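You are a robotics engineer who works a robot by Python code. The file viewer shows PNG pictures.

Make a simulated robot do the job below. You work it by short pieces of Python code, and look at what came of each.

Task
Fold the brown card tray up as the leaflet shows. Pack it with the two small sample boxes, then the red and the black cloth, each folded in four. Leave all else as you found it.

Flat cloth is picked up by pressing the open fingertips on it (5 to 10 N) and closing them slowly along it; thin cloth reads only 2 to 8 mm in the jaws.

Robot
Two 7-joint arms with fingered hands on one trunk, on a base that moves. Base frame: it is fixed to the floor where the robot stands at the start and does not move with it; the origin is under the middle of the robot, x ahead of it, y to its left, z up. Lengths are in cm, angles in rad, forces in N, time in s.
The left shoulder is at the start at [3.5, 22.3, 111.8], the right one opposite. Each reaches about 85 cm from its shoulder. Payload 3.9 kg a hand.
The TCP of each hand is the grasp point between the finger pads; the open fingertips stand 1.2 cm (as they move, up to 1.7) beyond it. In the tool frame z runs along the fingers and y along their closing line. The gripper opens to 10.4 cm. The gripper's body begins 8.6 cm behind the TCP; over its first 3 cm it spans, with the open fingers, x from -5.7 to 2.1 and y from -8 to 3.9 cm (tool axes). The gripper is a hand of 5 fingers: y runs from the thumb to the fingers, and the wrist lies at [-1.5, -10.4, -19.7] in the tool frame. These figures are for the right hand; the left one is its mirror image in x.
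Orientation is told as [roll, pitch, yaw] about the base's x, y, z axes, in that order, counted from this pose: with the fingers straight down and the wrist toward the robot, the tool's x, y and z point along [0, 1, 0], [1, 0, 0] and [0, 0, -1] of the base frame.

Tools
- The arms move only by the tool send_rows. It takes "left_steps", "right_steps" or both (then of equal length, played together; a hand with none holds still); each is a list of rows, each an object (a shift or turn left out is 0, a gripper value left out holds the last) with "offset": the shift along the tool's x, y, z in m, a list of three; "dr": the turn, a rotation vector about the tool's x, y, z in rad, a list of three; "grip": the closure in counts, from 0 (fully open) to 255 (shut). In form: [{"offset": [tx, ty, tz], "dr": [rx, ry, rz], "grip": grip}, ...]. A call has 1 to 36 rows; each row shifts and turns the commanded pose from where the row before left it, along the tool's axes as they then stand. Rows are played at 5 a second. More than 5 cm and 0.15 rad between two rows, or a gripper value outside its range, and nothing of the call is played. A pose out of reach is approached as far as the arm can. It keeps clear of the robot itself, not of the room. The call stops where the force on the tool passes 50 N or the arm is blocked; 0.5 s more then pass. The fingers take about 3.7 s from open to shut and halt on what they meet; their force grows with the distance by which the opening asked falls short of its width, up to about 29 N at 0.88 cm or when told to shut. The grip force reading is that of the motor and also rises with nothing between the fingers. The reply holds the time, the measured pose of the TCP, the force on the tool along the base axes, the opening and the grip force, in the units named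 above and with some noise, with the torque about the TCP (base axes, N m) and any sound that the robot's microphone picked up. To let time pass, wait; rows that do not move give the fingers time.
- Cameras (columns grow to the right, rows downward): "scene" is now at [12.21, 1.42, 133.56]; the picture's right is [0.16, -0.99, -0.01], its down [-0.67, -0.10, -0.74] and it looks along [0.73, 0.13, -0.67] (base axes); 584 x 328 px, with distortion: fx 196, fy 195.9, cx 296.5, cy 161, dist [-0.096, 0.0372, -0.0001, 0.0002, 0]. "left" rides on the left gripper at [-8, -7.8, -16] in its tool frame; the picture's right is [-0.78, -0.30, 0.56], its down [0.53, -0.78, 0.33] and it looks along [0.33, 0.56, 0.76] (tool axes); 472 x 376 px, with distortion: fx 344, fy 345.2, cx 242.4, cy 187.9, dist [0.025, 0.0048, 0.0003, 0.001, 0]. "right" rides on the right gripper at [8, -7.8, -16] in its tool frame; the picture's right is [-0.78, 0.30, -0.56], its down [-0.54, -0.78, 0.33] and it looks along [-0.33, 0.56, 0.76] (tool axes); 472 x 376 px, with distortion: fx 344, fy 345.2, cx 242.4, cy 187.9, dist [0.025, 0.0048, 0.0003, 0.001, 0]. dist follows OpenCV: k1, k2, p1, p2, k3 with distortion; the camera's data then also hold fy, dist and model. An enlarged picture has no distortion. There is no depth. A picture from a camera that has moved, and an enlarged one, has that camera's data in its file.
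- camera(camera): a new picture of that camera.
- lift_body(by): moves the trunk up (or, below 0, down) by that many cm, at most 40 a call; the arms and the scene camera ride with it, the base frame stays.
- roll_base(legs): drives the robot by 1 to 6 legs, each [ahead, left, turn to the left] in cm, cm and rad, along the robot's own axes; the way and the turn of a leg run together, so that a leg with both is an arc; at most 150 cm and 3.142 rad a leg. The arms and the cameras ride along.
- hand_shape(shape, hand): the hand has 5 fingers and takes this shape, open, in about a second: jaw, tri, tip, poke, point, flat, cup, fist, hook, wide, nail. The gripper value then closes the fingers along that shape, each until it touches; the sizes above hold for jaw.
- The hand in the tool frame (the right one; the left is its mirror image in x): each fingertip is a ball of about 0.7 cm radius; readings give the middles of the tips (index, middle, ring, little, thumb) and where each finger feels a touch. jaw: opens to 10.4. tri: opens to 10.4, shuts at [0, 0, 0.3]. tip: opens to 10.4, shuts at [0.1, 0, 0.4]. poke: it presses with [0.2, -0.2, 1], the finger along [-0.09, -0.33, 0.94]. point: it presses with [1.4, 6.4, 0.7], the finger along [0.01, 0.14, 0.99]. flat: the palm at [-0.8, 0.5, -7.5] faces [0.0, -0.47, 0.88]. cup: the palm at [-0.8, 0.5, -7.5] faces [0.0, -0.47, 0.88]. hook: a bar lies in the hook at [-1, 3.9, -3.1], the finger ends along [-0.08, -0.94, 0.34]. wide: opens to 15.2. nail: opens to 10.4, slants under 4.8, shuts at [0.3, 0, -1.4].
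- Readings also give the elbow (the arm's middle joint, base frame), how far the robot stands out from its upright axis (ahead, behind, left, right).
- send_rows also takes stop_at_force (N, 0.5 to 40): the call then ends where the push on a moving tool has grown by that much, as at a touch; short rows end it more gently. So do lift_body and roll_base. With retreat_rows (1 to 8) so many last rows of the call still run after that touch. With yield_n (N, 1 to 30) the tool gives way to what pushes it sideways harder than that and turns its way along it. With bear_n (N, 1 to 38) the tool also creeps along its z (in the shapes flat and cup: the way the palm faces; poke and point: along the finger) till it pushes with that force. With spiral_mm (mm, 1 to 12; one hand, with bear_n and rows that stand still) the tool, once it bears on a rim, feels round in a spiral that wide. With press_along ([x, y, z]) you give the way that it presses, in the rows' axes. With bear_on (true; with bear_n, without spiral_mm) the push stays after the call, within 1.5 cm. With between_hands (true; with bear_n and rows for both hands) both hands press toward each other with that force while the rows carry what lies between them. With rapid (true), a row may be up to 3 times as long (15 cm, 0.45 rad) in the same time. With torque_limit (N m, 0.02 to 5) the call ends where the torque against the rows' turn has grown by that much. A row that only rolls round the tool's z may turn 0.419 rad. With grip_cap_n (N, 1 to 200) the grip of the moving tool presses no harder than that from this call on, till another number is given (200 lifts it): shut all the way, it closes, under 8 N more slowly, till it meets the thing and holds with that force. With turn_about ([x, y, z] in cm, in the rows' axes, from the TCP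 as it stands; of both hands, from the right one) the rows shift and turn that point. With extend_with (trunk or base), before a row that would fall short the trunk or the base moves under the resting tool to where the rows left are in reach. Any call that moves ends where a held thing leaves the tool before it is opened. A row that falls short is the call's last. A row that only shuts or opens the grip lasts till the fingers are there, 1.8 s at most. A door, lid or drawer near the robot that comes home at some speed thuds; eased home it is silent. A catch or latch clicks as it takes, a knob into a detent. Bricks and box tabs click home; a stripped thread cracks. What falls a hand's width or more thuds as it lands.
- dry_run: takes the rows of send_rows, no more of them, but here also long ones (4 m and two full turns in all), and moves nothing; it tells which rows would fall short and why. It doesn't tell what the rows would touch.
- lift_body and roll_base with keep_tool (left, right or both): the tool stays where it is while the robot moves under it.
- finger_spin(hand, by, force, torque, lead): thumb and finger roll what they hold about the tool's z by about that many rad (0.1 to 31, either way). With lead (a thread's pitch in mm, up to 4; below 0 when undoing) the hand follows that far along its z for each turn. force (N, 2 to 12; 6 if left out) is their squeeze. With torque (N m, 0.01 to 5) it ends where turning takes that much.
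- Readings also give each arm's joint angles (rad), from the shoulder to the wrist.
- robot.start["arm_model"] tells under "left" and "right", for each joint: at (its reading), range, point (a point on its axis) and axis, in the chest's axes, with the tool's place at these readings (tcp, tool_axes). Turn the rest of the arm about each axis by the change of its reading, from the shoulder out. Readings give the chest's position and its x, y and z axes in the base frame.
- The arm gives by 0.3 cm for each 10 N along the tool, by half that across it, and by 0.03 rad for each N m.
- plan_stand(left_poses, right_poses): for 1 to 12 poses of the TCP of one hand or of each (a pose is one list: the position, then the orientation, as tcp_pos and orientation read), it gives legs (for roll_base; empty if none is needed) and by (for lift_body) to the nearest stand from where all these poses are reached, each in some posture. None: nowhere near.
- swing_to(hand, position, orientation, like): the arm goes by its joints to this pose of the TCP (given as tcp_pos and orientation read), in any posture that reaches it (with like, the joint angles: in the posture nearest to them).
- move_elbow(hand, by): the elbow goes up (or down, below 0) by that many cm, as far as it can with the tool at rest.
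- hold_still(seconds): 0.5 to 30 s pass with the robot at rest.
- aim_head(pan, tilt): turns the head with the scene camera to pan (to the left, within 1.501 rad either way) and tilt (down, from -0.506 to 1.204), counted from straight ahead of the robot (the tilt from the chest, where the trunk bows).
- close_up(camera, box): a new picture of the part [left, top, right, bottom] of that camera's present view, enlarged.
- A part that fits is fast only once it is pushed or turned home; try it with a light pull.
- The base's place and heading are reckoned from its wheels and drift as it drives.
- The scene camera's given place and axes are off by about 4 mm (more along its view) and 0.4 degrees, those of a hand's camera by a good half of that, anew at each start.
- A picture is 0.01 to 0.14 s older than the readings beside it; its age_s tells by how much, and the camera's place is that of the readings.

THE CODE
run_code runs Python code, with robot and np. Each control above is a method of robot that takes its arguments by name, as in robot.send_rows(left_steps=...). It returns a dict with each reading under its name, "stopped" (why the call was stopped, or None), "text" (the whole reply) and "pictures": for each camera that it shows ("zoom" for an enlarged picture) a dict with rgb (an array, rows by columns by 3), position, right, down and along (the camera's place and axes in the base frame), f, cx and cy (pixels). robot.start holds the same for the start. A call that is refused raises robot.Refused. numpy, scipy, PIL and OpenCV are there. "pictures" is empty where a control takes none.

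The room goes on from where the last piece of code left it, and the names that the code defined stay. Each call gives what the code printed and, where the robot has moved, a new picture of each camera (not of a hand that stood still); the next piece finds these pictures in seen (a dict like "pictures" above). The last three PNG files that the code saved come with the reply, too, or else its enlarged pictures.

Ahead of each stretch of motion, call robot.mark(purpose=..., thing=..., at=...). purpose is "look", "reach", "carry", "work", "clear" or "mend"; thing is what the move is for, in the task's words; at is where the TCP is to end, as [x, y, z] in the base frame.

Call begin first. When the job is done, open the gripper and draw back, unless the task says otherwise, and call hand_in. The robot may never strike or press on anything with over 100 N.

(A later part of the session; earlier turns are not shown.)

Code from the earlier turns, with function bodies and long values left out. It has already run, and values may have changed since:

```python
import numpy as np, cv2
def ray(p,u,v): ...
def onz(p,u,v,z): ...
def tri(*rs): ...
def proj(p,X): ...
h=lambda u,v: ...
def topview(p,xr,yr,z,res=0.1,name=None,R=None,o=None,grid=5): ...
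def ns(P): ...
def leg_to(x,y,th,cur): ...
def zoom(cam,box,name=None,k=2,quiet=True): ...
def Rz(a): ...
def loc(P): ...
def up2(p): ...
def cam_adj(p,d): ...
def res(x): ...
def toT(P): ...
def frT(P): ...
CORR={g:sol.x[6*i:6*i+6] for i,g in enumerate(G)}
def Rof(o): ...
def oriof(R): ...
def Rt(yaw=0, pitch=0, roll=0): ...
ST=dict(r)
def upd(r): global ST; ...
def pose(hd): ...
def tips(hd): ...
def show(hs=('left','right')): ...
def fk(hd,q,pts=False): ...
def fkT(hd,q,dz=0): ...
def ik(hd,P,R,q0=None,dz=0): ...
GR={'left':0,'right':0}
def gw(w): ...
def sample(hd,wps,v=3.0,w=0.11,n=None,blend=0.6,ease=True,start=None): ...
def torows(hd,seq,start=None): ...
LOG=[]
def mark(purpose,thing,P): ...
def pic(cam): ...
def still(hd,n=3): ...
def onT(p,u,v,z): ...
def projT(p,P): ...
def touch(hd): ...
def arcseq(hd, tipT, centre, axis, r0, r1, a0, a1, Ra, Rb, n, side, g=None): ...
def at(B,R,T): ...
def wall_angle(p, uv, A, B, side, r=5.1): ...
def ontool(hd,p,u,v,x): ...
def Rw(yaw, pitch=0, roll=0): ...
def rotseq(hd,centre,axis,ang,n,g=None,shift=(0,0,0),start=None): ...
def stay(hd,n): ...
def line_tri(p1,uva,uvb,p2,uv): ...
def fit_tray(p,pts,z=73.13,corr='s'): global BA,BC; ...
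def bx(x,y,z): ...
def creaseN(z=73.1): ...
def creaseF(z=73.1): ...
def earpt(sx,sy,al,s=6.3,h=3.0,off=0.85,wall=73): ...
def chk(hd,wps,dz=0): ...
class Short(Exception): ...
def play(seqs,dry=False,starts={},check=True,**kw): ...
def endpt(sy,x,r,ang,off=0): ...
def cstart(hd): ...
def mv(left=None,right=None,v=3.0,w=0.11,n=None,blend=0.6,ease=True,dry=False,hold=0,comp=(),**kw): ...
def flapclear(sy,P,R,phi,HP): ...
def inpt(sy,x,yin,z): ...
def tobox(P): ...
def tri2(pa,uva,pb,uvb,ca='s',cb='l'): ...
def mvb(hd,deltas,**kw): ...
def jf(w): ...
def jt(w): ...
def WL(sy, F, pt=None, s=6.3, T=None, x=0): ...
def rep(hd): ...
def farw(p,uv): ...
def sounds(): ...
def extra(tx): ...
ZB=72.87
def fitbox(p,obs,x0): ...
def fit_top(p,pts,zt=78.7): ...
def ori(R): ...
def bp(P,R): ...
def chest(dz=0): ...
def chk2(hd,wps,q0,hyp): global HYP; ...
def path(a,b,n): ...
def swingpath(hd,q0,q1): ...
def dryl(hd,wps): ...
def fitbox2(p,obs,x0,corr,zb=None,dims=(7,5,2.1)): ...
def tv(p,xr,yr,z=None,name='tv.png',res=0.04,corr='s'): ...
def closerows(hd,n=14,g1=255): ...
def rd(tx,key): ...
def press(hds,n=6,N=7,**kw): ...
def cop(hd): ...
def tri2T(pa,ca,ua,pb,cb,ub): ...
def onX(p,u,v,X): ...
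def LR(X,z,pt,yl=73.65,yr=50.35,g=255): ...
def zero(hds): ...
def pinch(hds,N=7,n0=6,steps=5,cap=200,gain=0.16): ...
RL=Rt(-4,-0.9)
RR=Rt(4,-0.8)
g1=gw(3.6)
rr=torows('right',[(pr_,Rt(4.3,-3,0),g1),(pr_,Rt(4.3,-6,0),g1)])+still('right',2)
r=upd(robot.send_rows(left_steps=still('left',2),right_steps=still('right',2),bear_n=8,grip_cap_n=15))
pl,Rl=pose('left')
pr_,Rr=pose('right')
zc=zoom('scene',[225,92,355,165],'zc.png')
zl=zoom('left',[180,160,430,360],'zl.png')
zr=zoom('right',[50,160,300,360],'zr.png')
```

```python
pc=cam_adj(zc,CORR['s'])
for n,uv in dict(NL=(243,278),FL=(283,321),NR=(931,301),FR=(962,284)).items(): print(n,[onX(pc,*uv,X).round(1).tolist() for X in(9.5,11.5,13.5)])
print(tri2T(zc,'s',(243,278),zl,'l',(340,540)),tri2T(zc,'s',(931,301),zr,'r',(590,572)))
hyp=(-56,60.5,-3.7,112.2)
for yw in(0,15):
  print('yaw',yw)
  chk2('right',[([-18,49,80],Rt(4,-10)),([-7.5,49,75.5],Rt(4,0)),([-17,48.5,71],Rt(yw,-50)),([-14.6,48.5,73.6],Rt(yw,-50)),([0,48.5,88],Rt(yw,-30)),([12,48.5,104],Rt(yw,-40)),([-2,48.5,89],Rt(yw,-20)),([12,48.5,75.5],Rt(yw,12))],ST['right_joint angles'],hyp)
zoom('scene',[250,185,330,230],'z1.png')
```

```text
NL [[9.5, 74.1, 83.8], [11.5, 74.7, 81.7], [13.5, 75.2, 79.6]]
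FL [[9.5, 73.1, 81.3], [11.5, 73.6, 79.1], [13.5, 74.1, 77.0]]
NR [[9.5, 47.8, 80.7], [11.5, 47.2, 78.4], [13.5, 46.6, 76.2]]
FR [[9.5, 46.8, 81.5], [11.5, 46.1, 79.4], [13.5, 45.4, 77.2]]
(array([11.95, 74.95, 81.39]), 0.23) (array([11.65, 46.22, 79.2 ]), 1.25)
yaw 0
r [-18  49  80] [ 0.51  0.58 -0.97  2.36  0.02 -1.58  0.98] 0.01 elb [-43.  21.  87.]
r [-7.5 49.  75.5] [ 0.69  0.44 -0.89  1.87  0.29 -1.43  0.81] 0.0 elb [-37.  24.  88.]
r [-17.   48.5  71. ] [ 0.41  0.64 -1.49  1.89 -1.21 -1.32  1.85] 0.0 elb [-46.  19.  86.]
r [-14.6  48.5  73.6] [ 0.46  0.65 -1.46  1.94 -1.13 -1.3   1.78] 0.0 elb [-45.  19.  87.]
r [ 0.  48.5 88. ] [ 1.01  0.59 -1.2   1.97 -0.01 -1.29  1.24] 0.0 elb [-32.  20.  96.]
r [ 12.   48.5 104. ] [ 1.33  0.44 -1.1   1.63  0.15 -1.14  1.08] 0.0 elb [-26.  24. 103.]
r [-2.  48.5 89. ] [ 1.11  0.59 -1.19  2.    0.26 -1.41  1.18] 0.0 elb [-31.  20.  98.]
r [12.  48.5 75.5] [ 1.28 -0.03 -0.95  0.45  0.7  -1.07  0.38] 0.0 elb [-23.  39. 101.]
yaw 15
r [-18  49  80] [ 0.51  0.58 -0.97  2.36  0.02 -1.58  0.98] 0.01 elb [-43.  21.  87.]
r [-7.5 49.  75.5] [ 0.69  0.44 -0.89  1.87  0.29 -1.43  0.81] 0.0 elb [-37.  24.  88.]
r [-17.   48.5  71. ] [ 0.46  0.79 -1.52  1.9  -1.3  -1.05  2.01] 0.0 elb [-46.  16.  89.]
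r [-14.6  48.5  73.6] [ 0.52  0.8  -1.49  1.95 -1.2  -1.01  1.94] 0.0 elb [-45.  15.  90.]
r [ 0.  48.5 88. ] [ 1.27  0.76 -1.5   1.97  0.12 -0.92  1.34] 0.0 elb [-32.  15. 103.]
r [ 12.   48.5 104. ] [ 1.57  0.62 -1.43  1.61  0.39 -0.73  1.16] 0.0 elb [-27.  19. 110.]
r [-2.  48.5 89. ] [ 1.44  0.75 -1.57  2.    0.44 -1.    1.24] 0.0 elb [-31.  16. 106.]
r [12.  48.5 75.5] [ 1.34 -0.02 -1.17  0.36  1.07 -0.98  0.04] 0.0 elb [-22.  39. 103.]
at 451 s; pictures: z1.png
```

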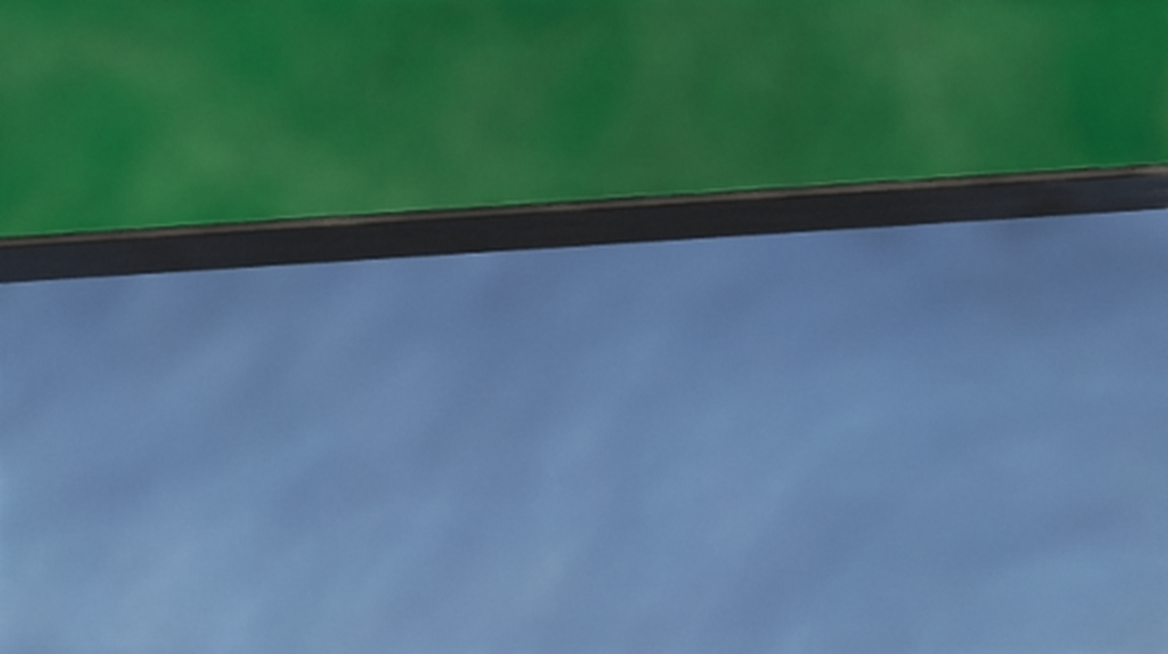

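```python
cur=ST['robot x, y, heading'];tg=frT([-55,60.5,0])
mark('mend','red cloth',[-9,49,75.5])
r=upd(robot.roll_base(legs=[leg_to(tg[0],tg[1],0.730,cur)]));print(r['stopped'],ST['robot x, y, heading'],extra(r['text']));show()
def LR(X,z,pt,yl=71.7,yr=49.1,g=255,yw=4): return ([X,yl,z],Rt(-yw,pt,0),g),([X,yr,z],Rt(yw,pt,0),g)
W=[LR(-10,86,-10),LR(-17,81.5,-15),LR(-17,76.8,-10),LR(-13,76,-3),LR(-10.5,75.7,0)]
mv(left=[w[0] for w in W],right=[w[1] for w in W],v=1.4,blend=0.9);show()
zc=zoom('scene',[225,135,365,214],'zc.png')
```

```text
None [42.8, -67.59, 0.73] []
t 453.0 stopped None
left [ 4.29 73.07 88.32] ypr [-0.8 -0.1 -0.1] F [-0.02  0.42 -0.1 ] w 0.24 gf 14.8 q [ 1.15  0.5  -0.96  1.65  0.62 -1.5   0.85]
right [ 5.7  50.52 88.42] ypr [ 7.4  0.1 -0.1] F [0.18 0.51 0.6 ] w 0.0 gf 15.4 q [ 1.07  0.34 -0.78  1.56  0.53 -1.52  0.61]
t 458.9 stopped None
left [-10.53  71.69  75.74] ypr [-4.1 -0.1 -0.3] F [-0.15  0.13 -0.6 ] w 0.22 gf 14.9 q [ 0.78  0.67 -1.12  2.08  0.34 -1.44  1.12]
right [-10.57  49.11  75.74] ypr [4.2 0.  0.2] F [0.19 0.36 0.7 ] w 0.0 gf 15.0 q [ 0.6   0.57 -0.9   2.08  0.26 -1.5   0.94]
at 459 s; pictures: scene, right, left, zc.png
```

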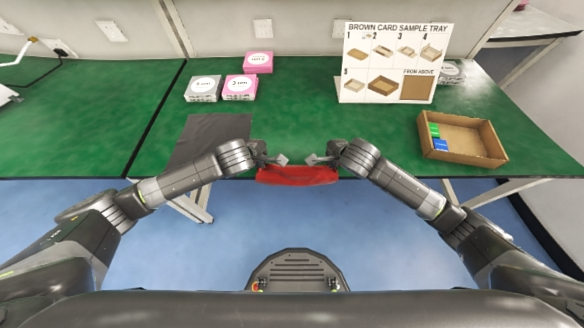

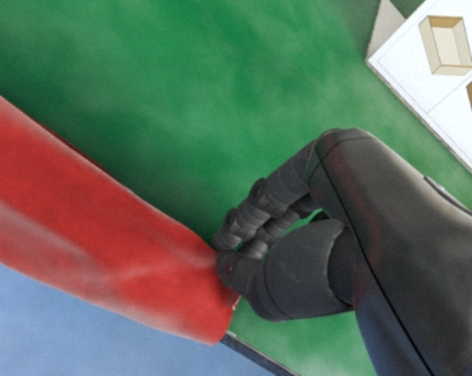

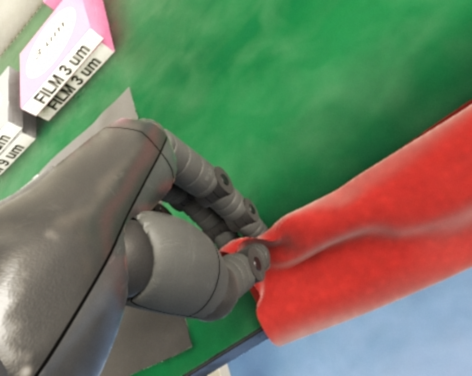

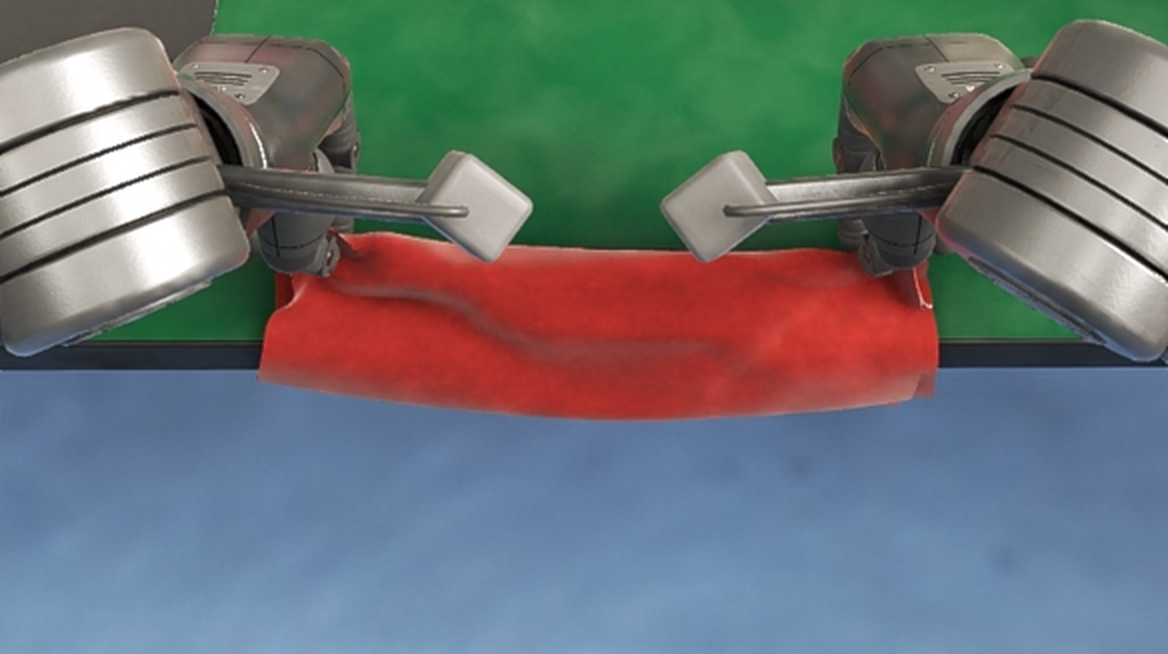

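```python
z1=zoom('scene',[245,163,287,187],'z1.png');z2=zoom('scene',[308,163,350,187],'z2.png');zl=zoom('left',[210,250,350,362],'zl.png')
pc=cam_adj(zc,CORR['s']);print(onT(pc,150,341,ZB),onT(pc,1000,339,ZB),onX(pc,150,369,-13.6))
```

```text
[-13.58  78.79  72.87] [-13.55  43.78  72.87] [-13.6   79.4   70.34]
at 460 s; pictures: z1.png, z2.png, zl.png
```

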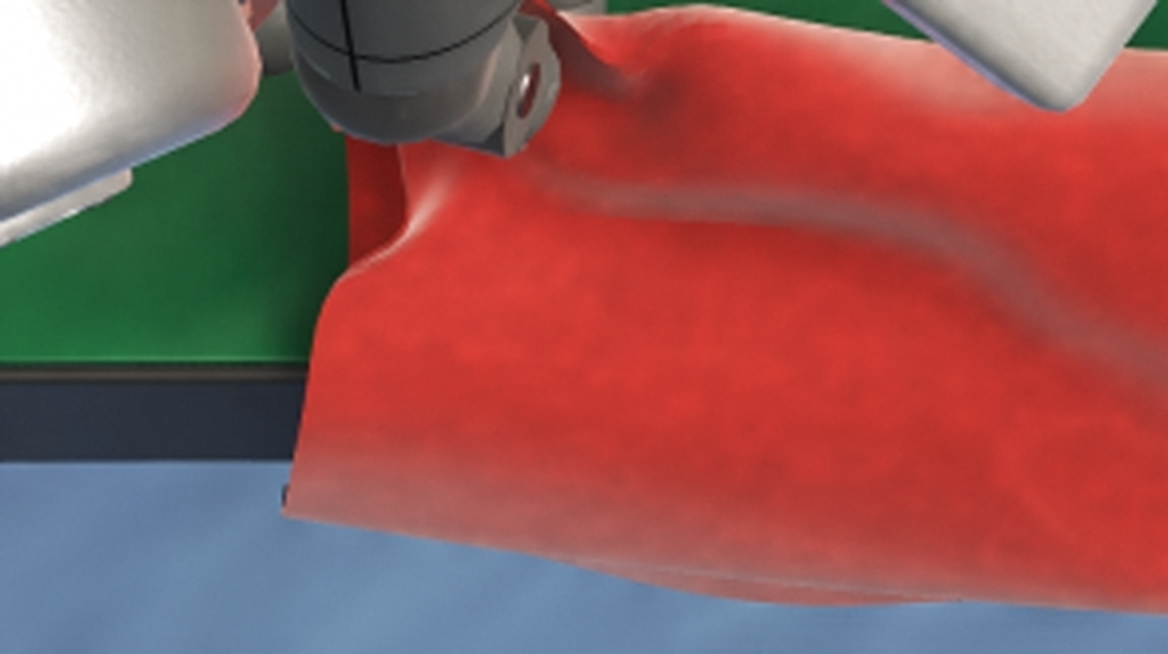

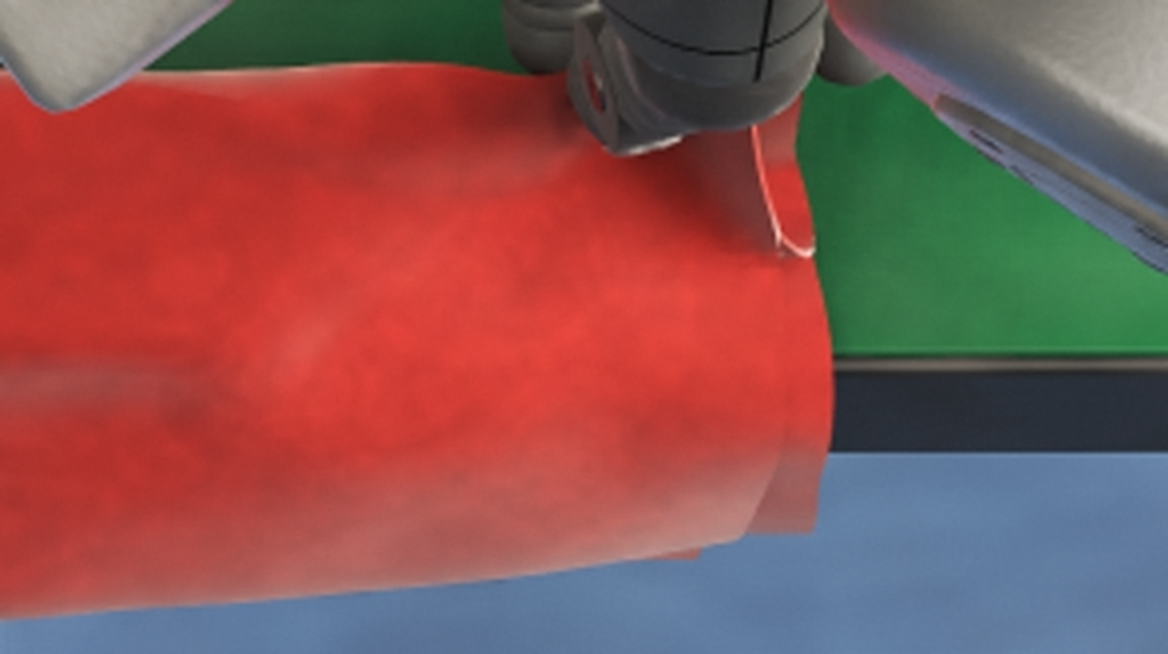

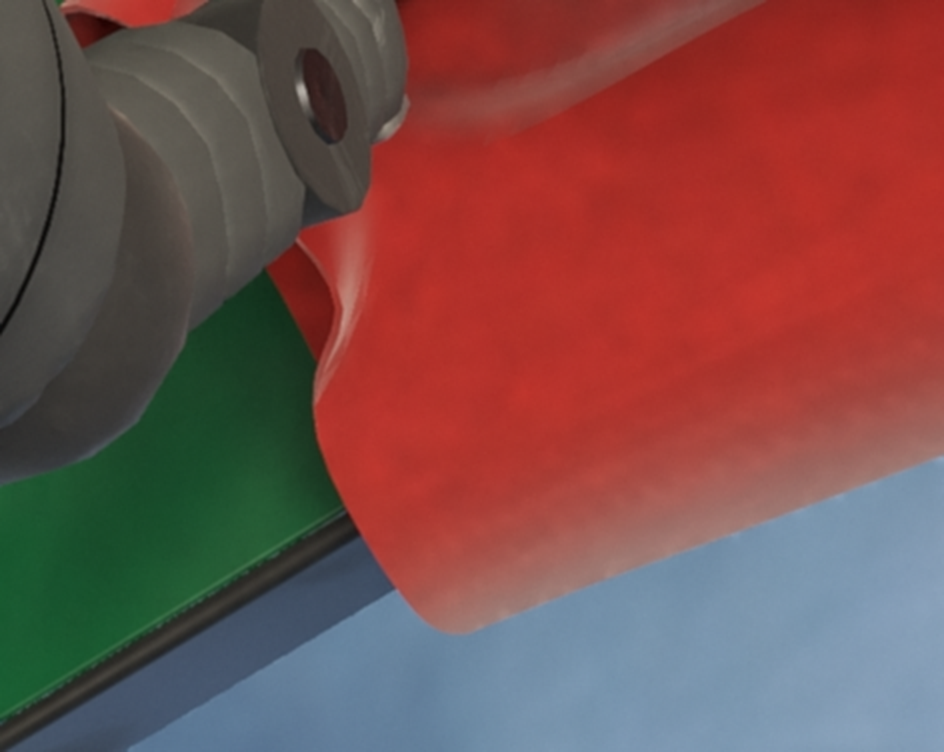

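```python
W=[LR(-8.9,75.3,0)]
mv(left=[w[0] for w in W],right=[w[1] for w in W],v=0.5);show()
z1=zoom('scene',[245,163,287,187],'z1.png');z2=zoom('scene',[308,163,350,187],'z2.png');zr=zoom('right',[130,260,270,372],'zr.png');zl=zoom('left',[210,260,350,372])
```

```text
t 461.4 stopped None
left [-8.89 71.63 75.34] ypr [-4.1 -0.1  0.1] F [-0.38  0.47 -0.6 ] w 0.22 gf 14.9 q [ 0.81  0.65 -1.13  2.01  0.35 -1.41  1.1 ]
right [-8.92 49.07 75.32] ypr [ 4.2  0.  -0.2] F [0.26 0.44 0.6 ] w 0.0 gf 15.3 q [ 0.63  0.55 -0.9   2.01  0.26 -1.48  0.92]
at 462 s; pictures: scene, right, left, z1.png, z2.png, zr.png
```

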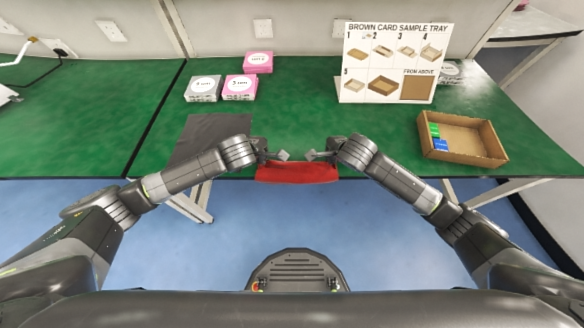

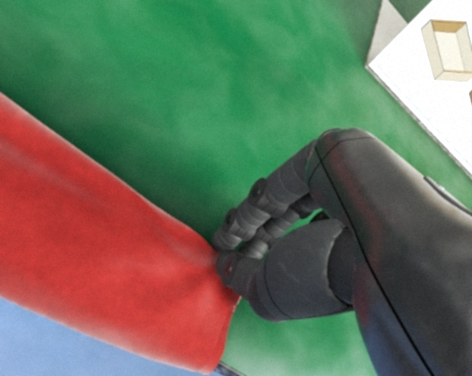

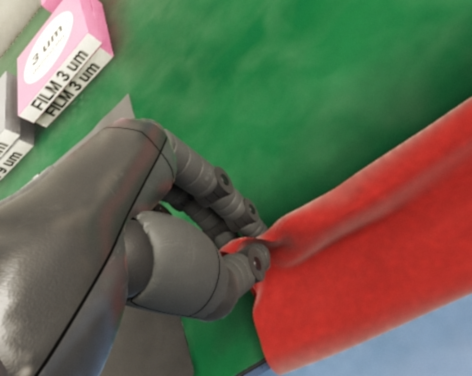

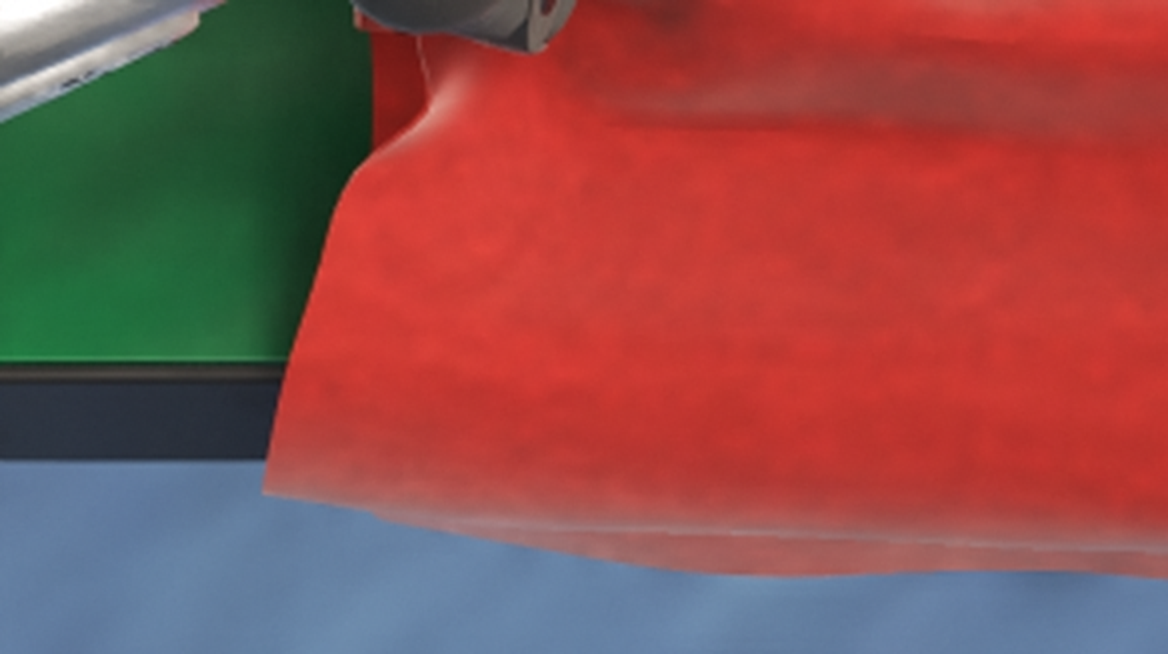

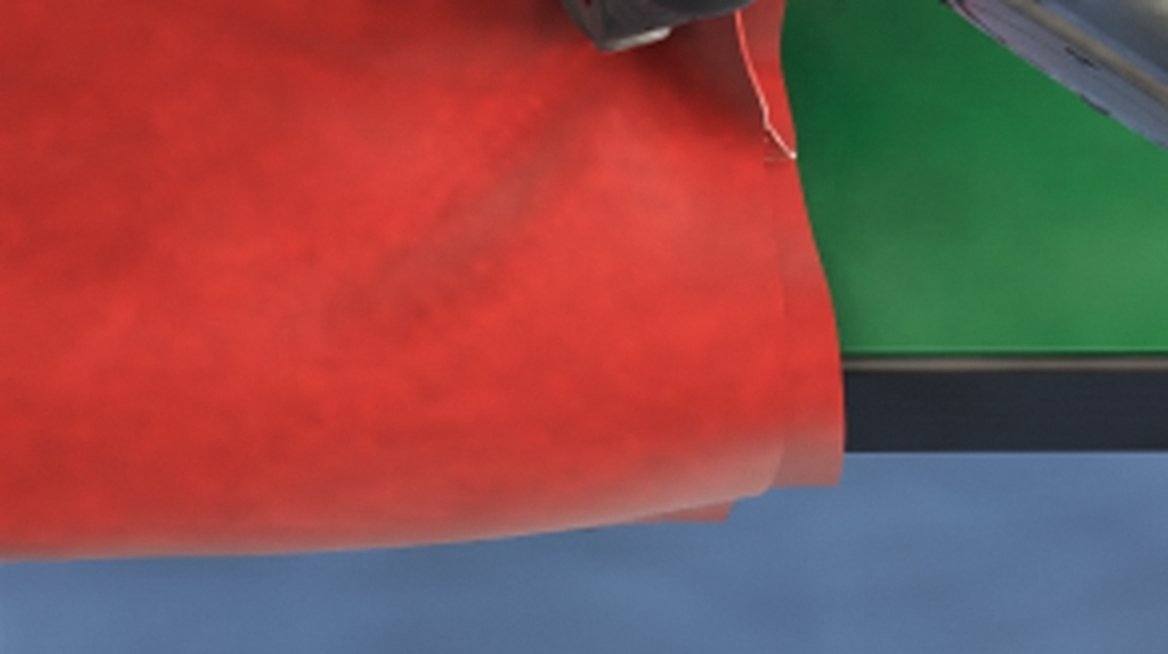

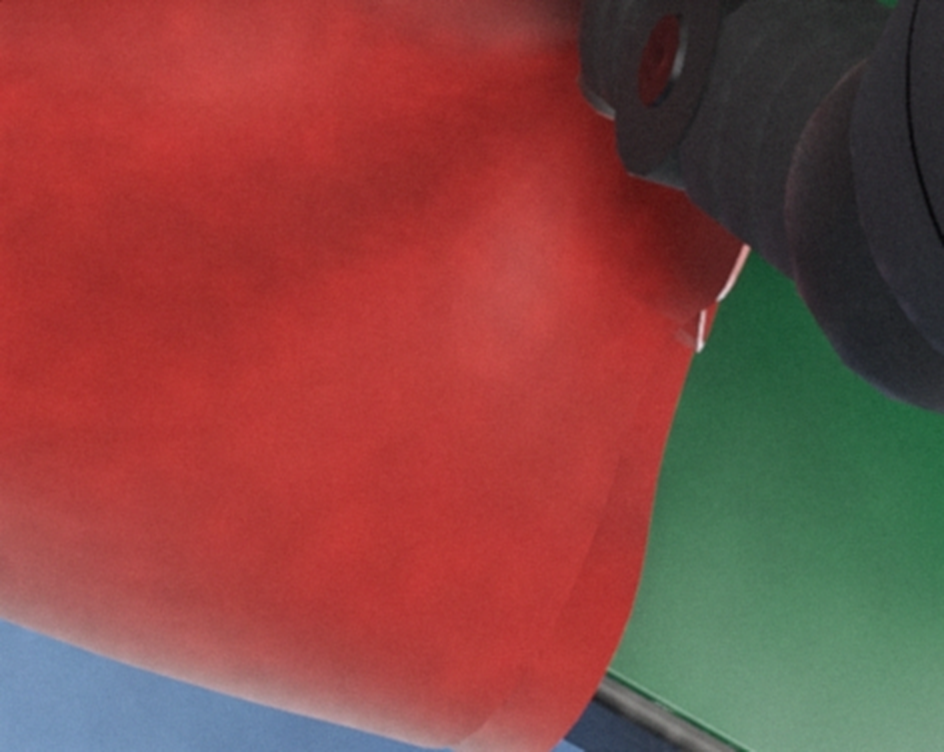

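```python
W=[LR(-7,79,0),LR(-3.5,85,0),LR(-4,85.5,0),LR(-7,81.5,0),LR(-11.5,77,0),LR(-14.5,75.8,0)]
mark('mend','red cloth',[-14.5,49.1,75.8])
mv(left=[w[0] for w in W],right=[w[1] for w in W],v=1.1,blend=0.9);show()
zc=zoom('scene',[225,135,365,214],'zc.png');z1=zoom('scene',[240,158,296,190],'z1.png');z2=zoom('scene',[300,158,356,190],'z2.png')
```

```text
t 467.8 stopped None
left [-14.6   71.75  75.79] ypr [-3.6  0.   0.1] F [ 0.13  0.15 -0.2 ] w 0.22 gf 14.4 q [ 0.74  0.7  -1.17  2.2   0.28 -1.51  1.2 ]
right [-14.55  49.08  75.83] ypr [ 3.7 -0.1 -0.2] F [0.24 0.72 0.6 ] w 0.0 gf 14.6 q [ 0.55  0.6  -0.94  2.2   0.2  -1.56  1.  ]
at 468 s; pictures: scene, right, left, zc.png, z1.png, z2.png
```

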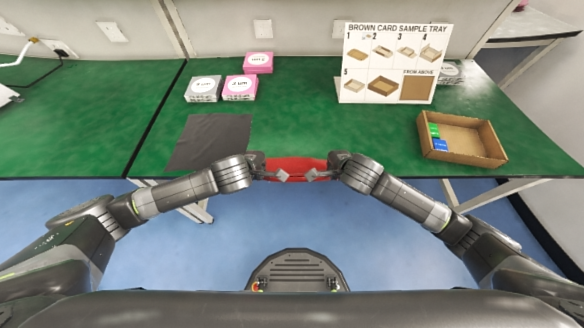

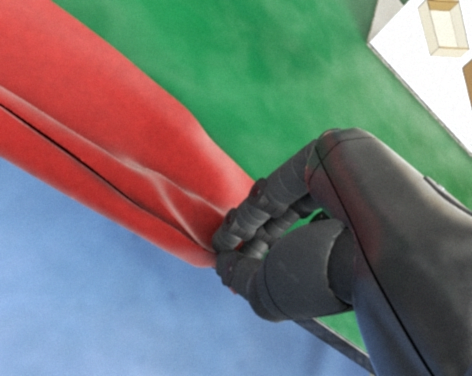

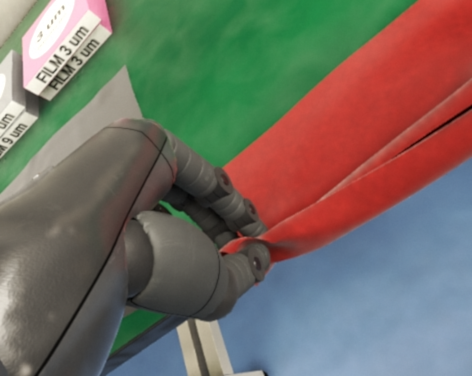

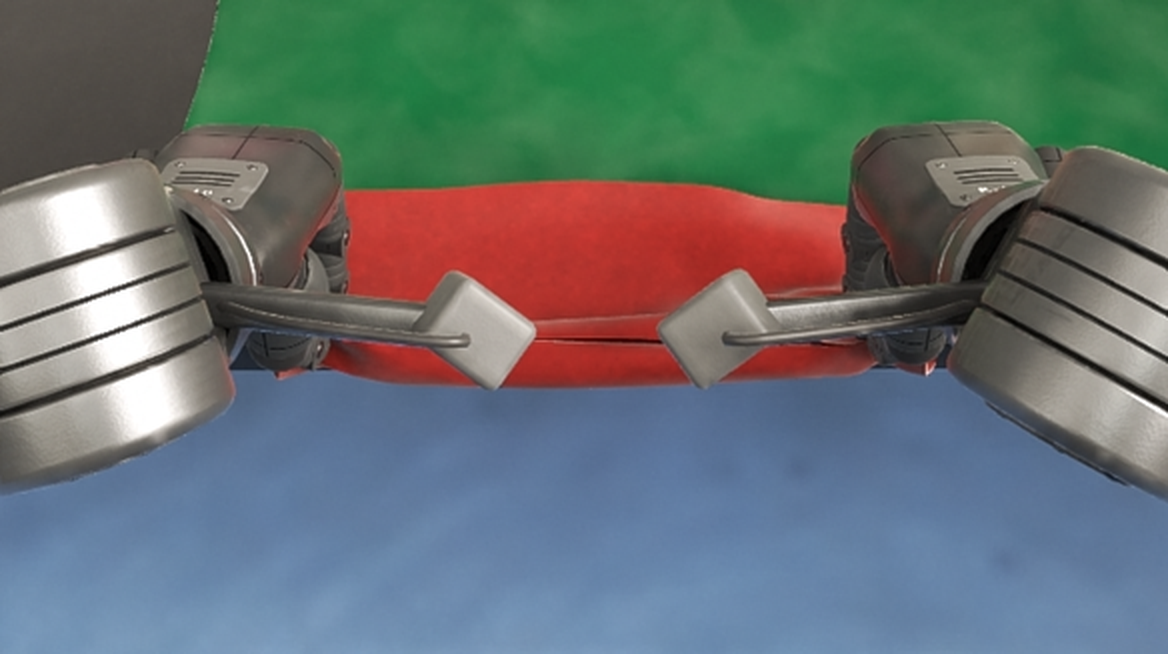

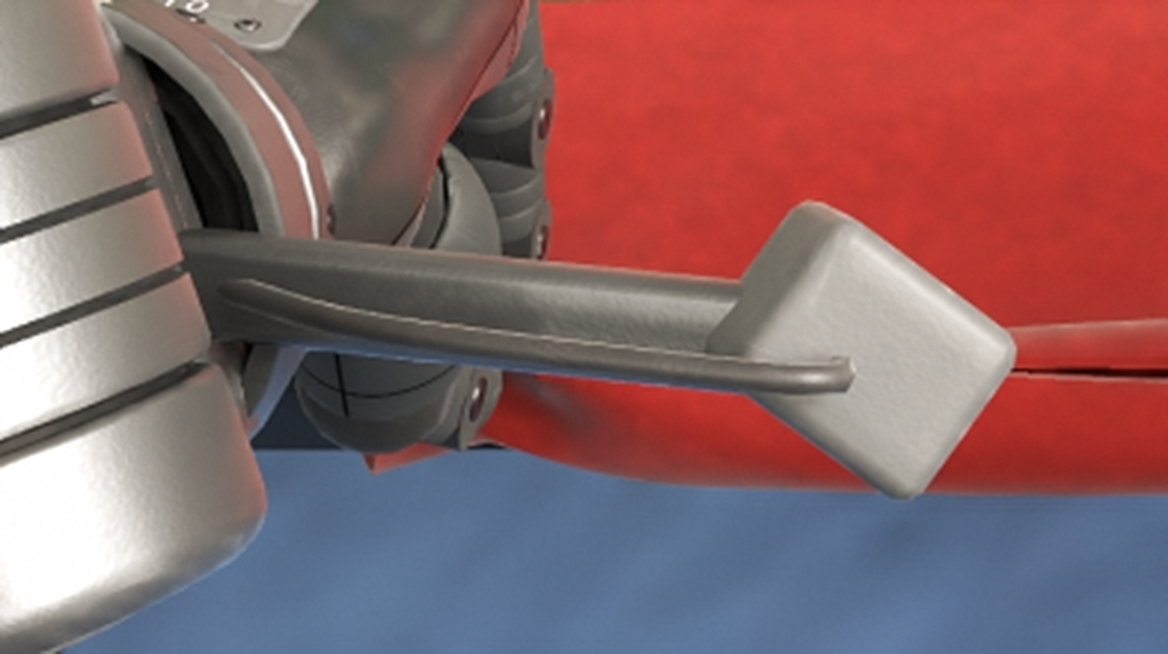

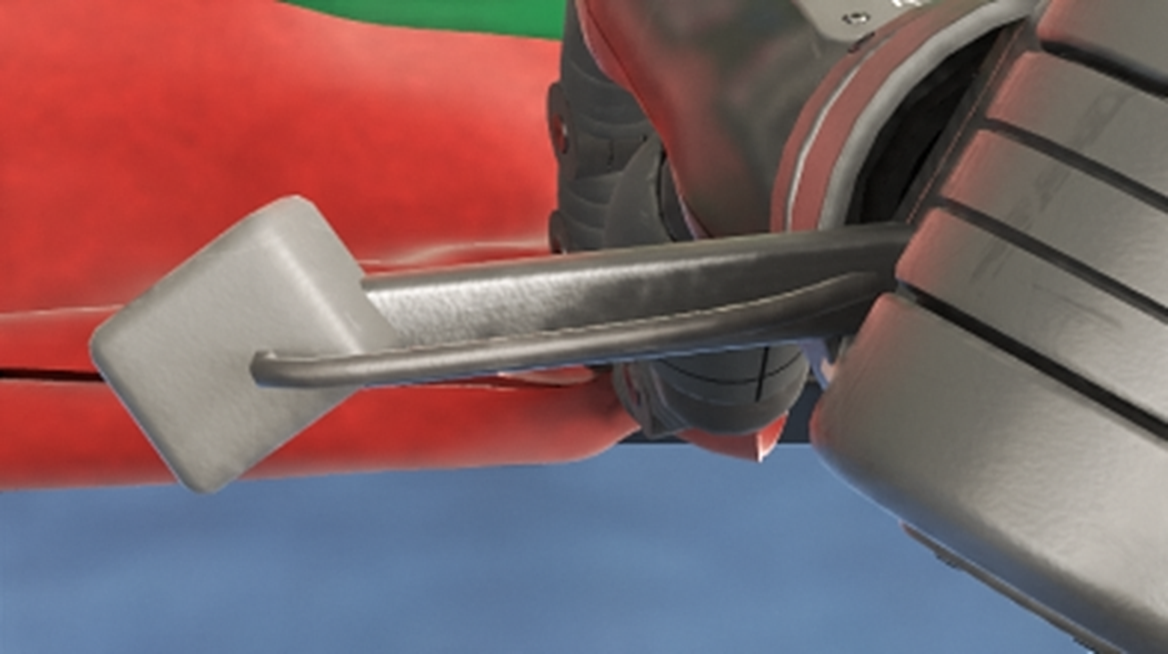

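```python
W=[LR(-17.8,74.7,0)]
mv(left=[w[0] for w in W],right=[w[1] for w in W],v=0.6);show()
zc=zoom('scene',[235,155,355,222],'zc.png')
```

```text
t 470.6 stopped None
left [-17.73  71.69  74.67] ypr [-4.2  0.1  0.1] F [-0.02  0.28 -0.2 ] w 0.22 gf 15.5 q [ 0.68  0.72 -1.2   2.27  0.2  -1.52  1.23]
right [-17.8   49.13  74.68] ypr [ 4.2 -0.1  0.3] F [0.11 0.57 0.7 ] w 0.0 gf 14.7 q [ 0.46  0.63 -0.97  2.27  0.13 -1.56  1.04]
at 471 s; pictures: scene, right, left, zc.png
```

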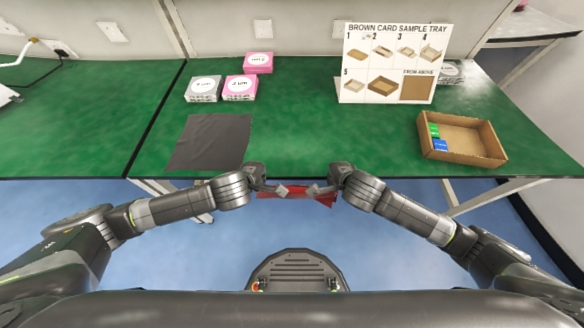

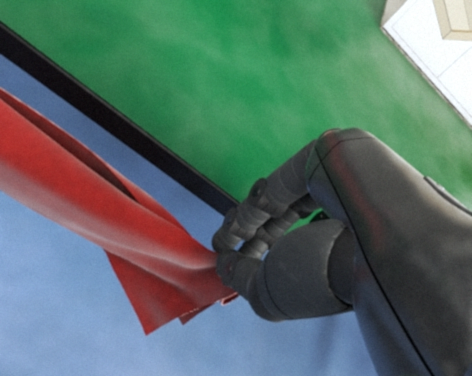

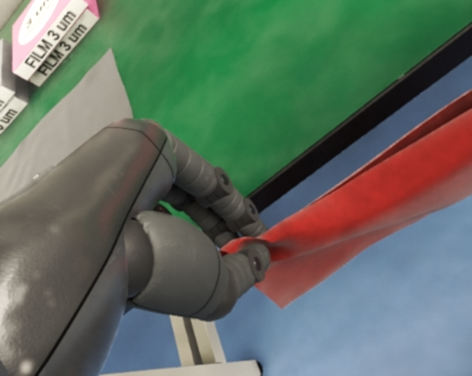

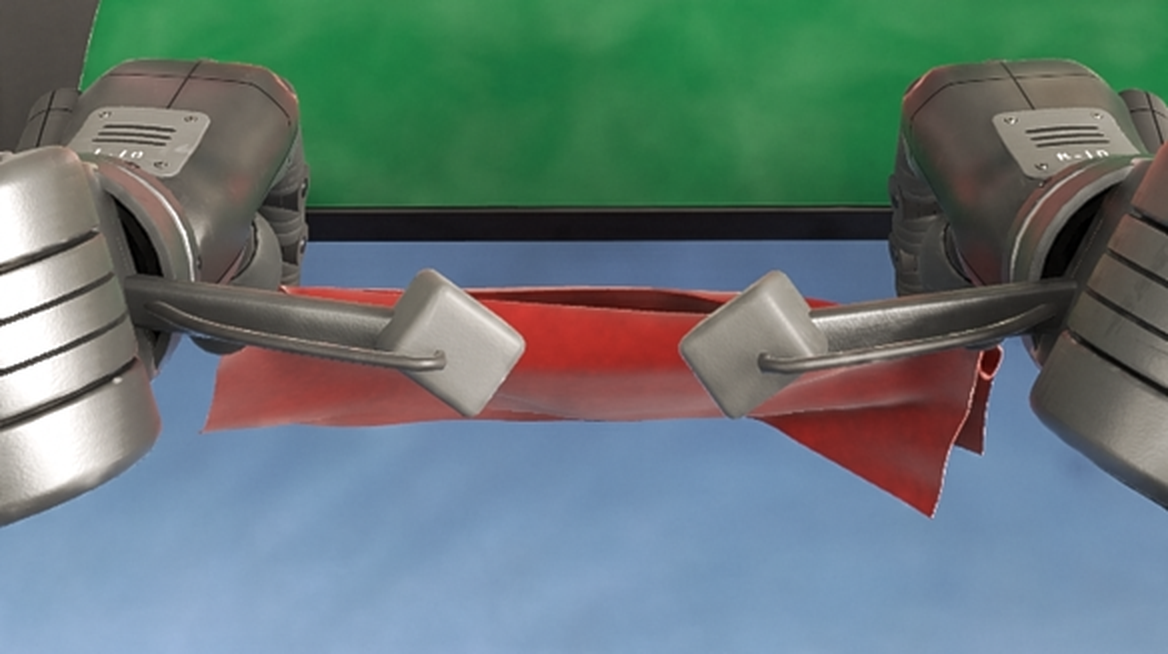

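```python
print('NR',tri2T(zc,'s',(933,517),seen['right'],'r',(146,335)),'FR',tri2T(zc,'s',(983,453),seen['right'],'r',(183,325)),'NL',tri2T(zc,'s',(203,431),seen['left'],'l',(282,309)))
W=[LR(-15,75.4,0),LR(-8.5,75.2,0)]
mv(left=[w[0] for w in W],right=[w[1] for w in W],v=0.8);show()
zc=zoom('scene',[235,150,355,217],'zc.png');z1=zoom('scene',[245,163,287,187],'z1.png');z2=zoom('scene',[308,163,350,187],'z2.png')
```

```text
NR (array([-21.8 ,  48.12,  64.08]), 0.01) FR (array([-20.34,  46.6 ,  66.36]), 0.16) NL (array([-19.19,  74.89,  66.47]), 0.18)
t 475.5 stopped None
left [-8.43 71.7  75.19] ypr [-3.7  0.2  0.1] F [-0.02  0.42 -0.3 ] w 0.22 gf 14.9 q [ 0.82  0.64 -1.13  1.99  0.36 -1.4   1.1 ]
right [-8.45 49.08 75.2 ] ypr [ 3.7  0.  -0.2] F [-0.25  0.62  0.5 ] w 0.0 gf 15.0 q [ 0.64  0.54 -0.91  1.99  0.26 -1.47  0.92]
at 476 s; pictures: scene, right, left, zc.png, z1.png, z2.png
```

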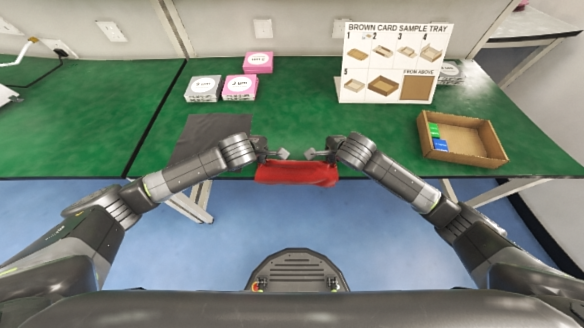

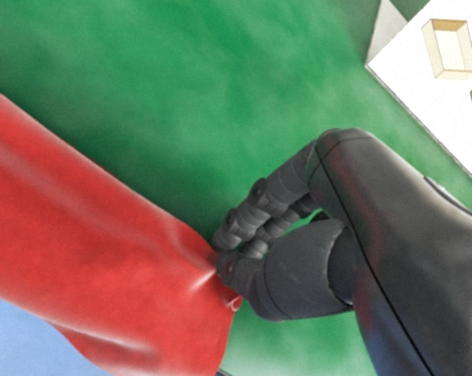

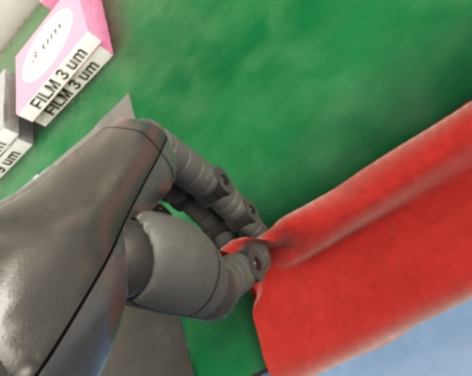

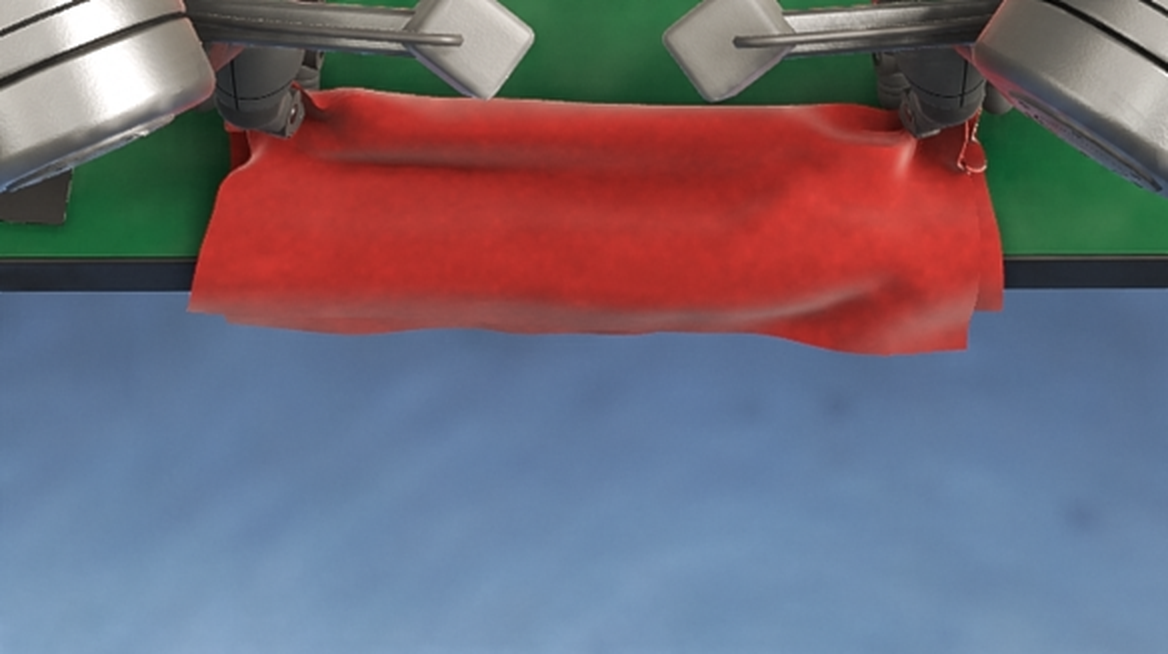

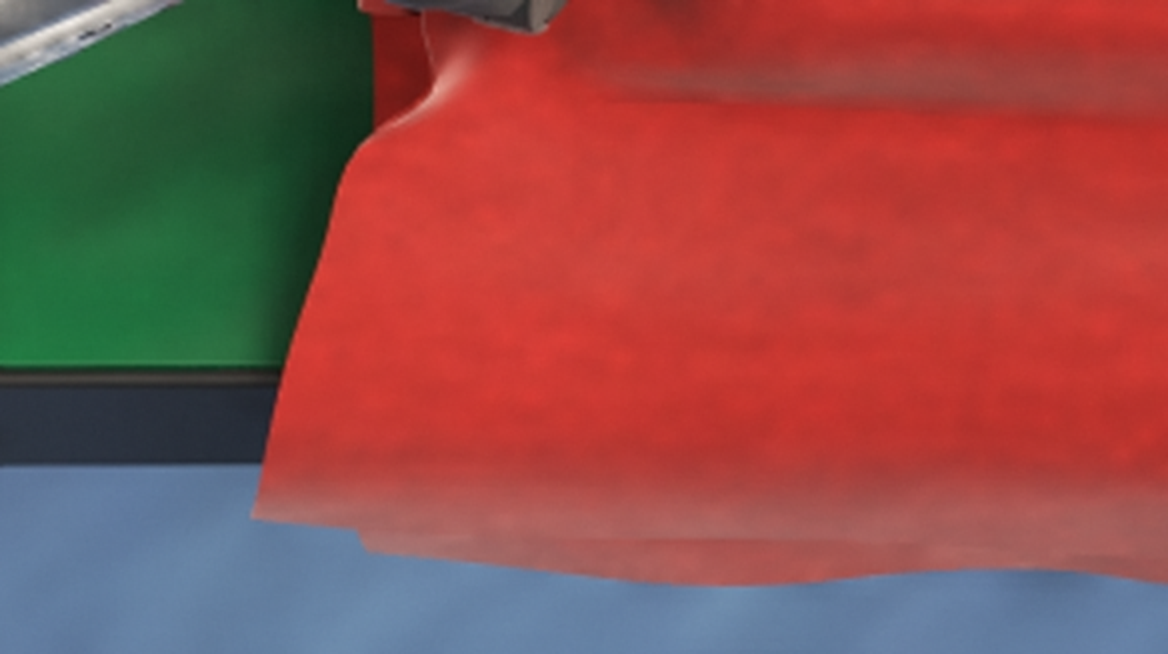

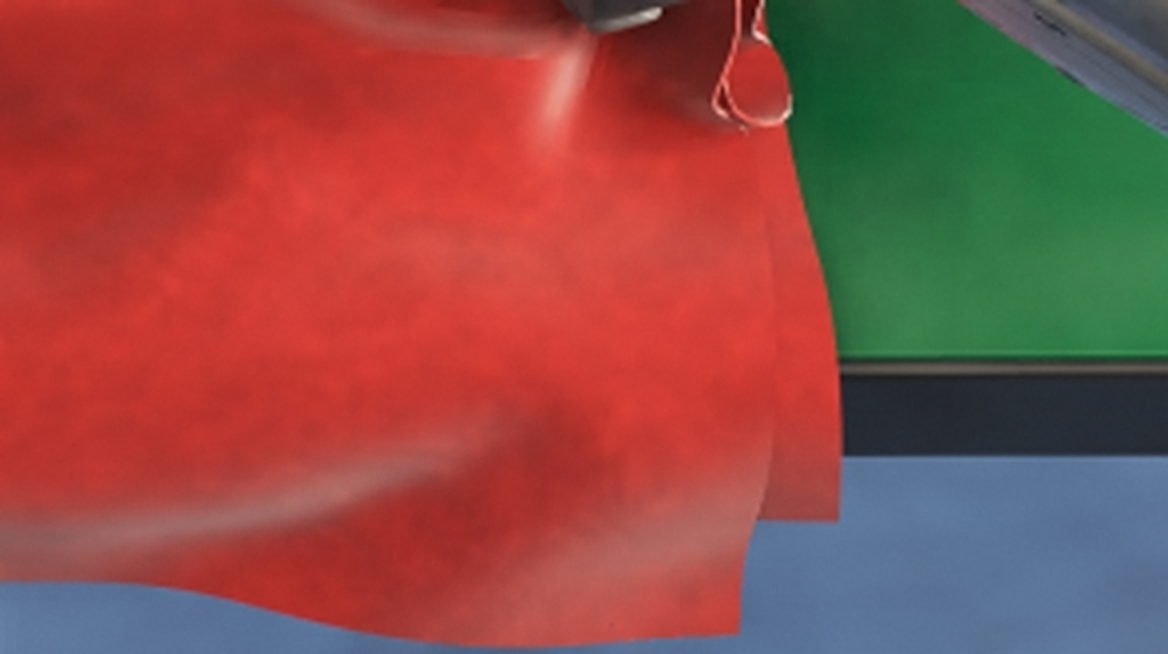

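```python
W=[LR(4,74.9,0,69.2,46.6)]
mv(left=[w[0] for w in W],right=[w[1] for w in W],v=1.3)
pl,Rl=pose('left');pr_,Rr=pose('right')
play({'left':[(pl,Rl,gw(2.6))],'right':[(pr_,Rr,gw(2.6))]},grip_cap_n=200)
mv(left=[(pl+[0,0.3,3],Rl,None),([-6,75,81],Rt(-12,-28,0),gw(5))],right=[(pr_+[0,-0.3,3],Rr,None),([-7,41,81],Rt(12,-28,0),gw(5))],v=1.6);show()
zc=zoom('scene',[235,120,375,199],'zc.png');tv(zc,(-17,15),(38,80));zoom('scene',[255,140,297,164],'z1.png')
```

```text
t 483.5 stopped None
left [-5.99 74.97 81.12] ypr [-11.8 -27.6  -0.2] F [ 0.62  0.25 -0.2 ] w 4.84 gf 0.0 q [ 0.66  0.88 -1.07  2.17 -0.1  -1.    1.21]
right [-6.92 41.01 81.01] ypr [ 12.1 -27.9  -0.1] F [0.07 0.07 0.8 ] w 4.88 gf 0.0 q [ 0.33  0.9  -0.69  2.2  -0.02 -0.87  0.98]
at 483 s; pictures: scene, right, left, zc.png, tv.png, z1.png
```

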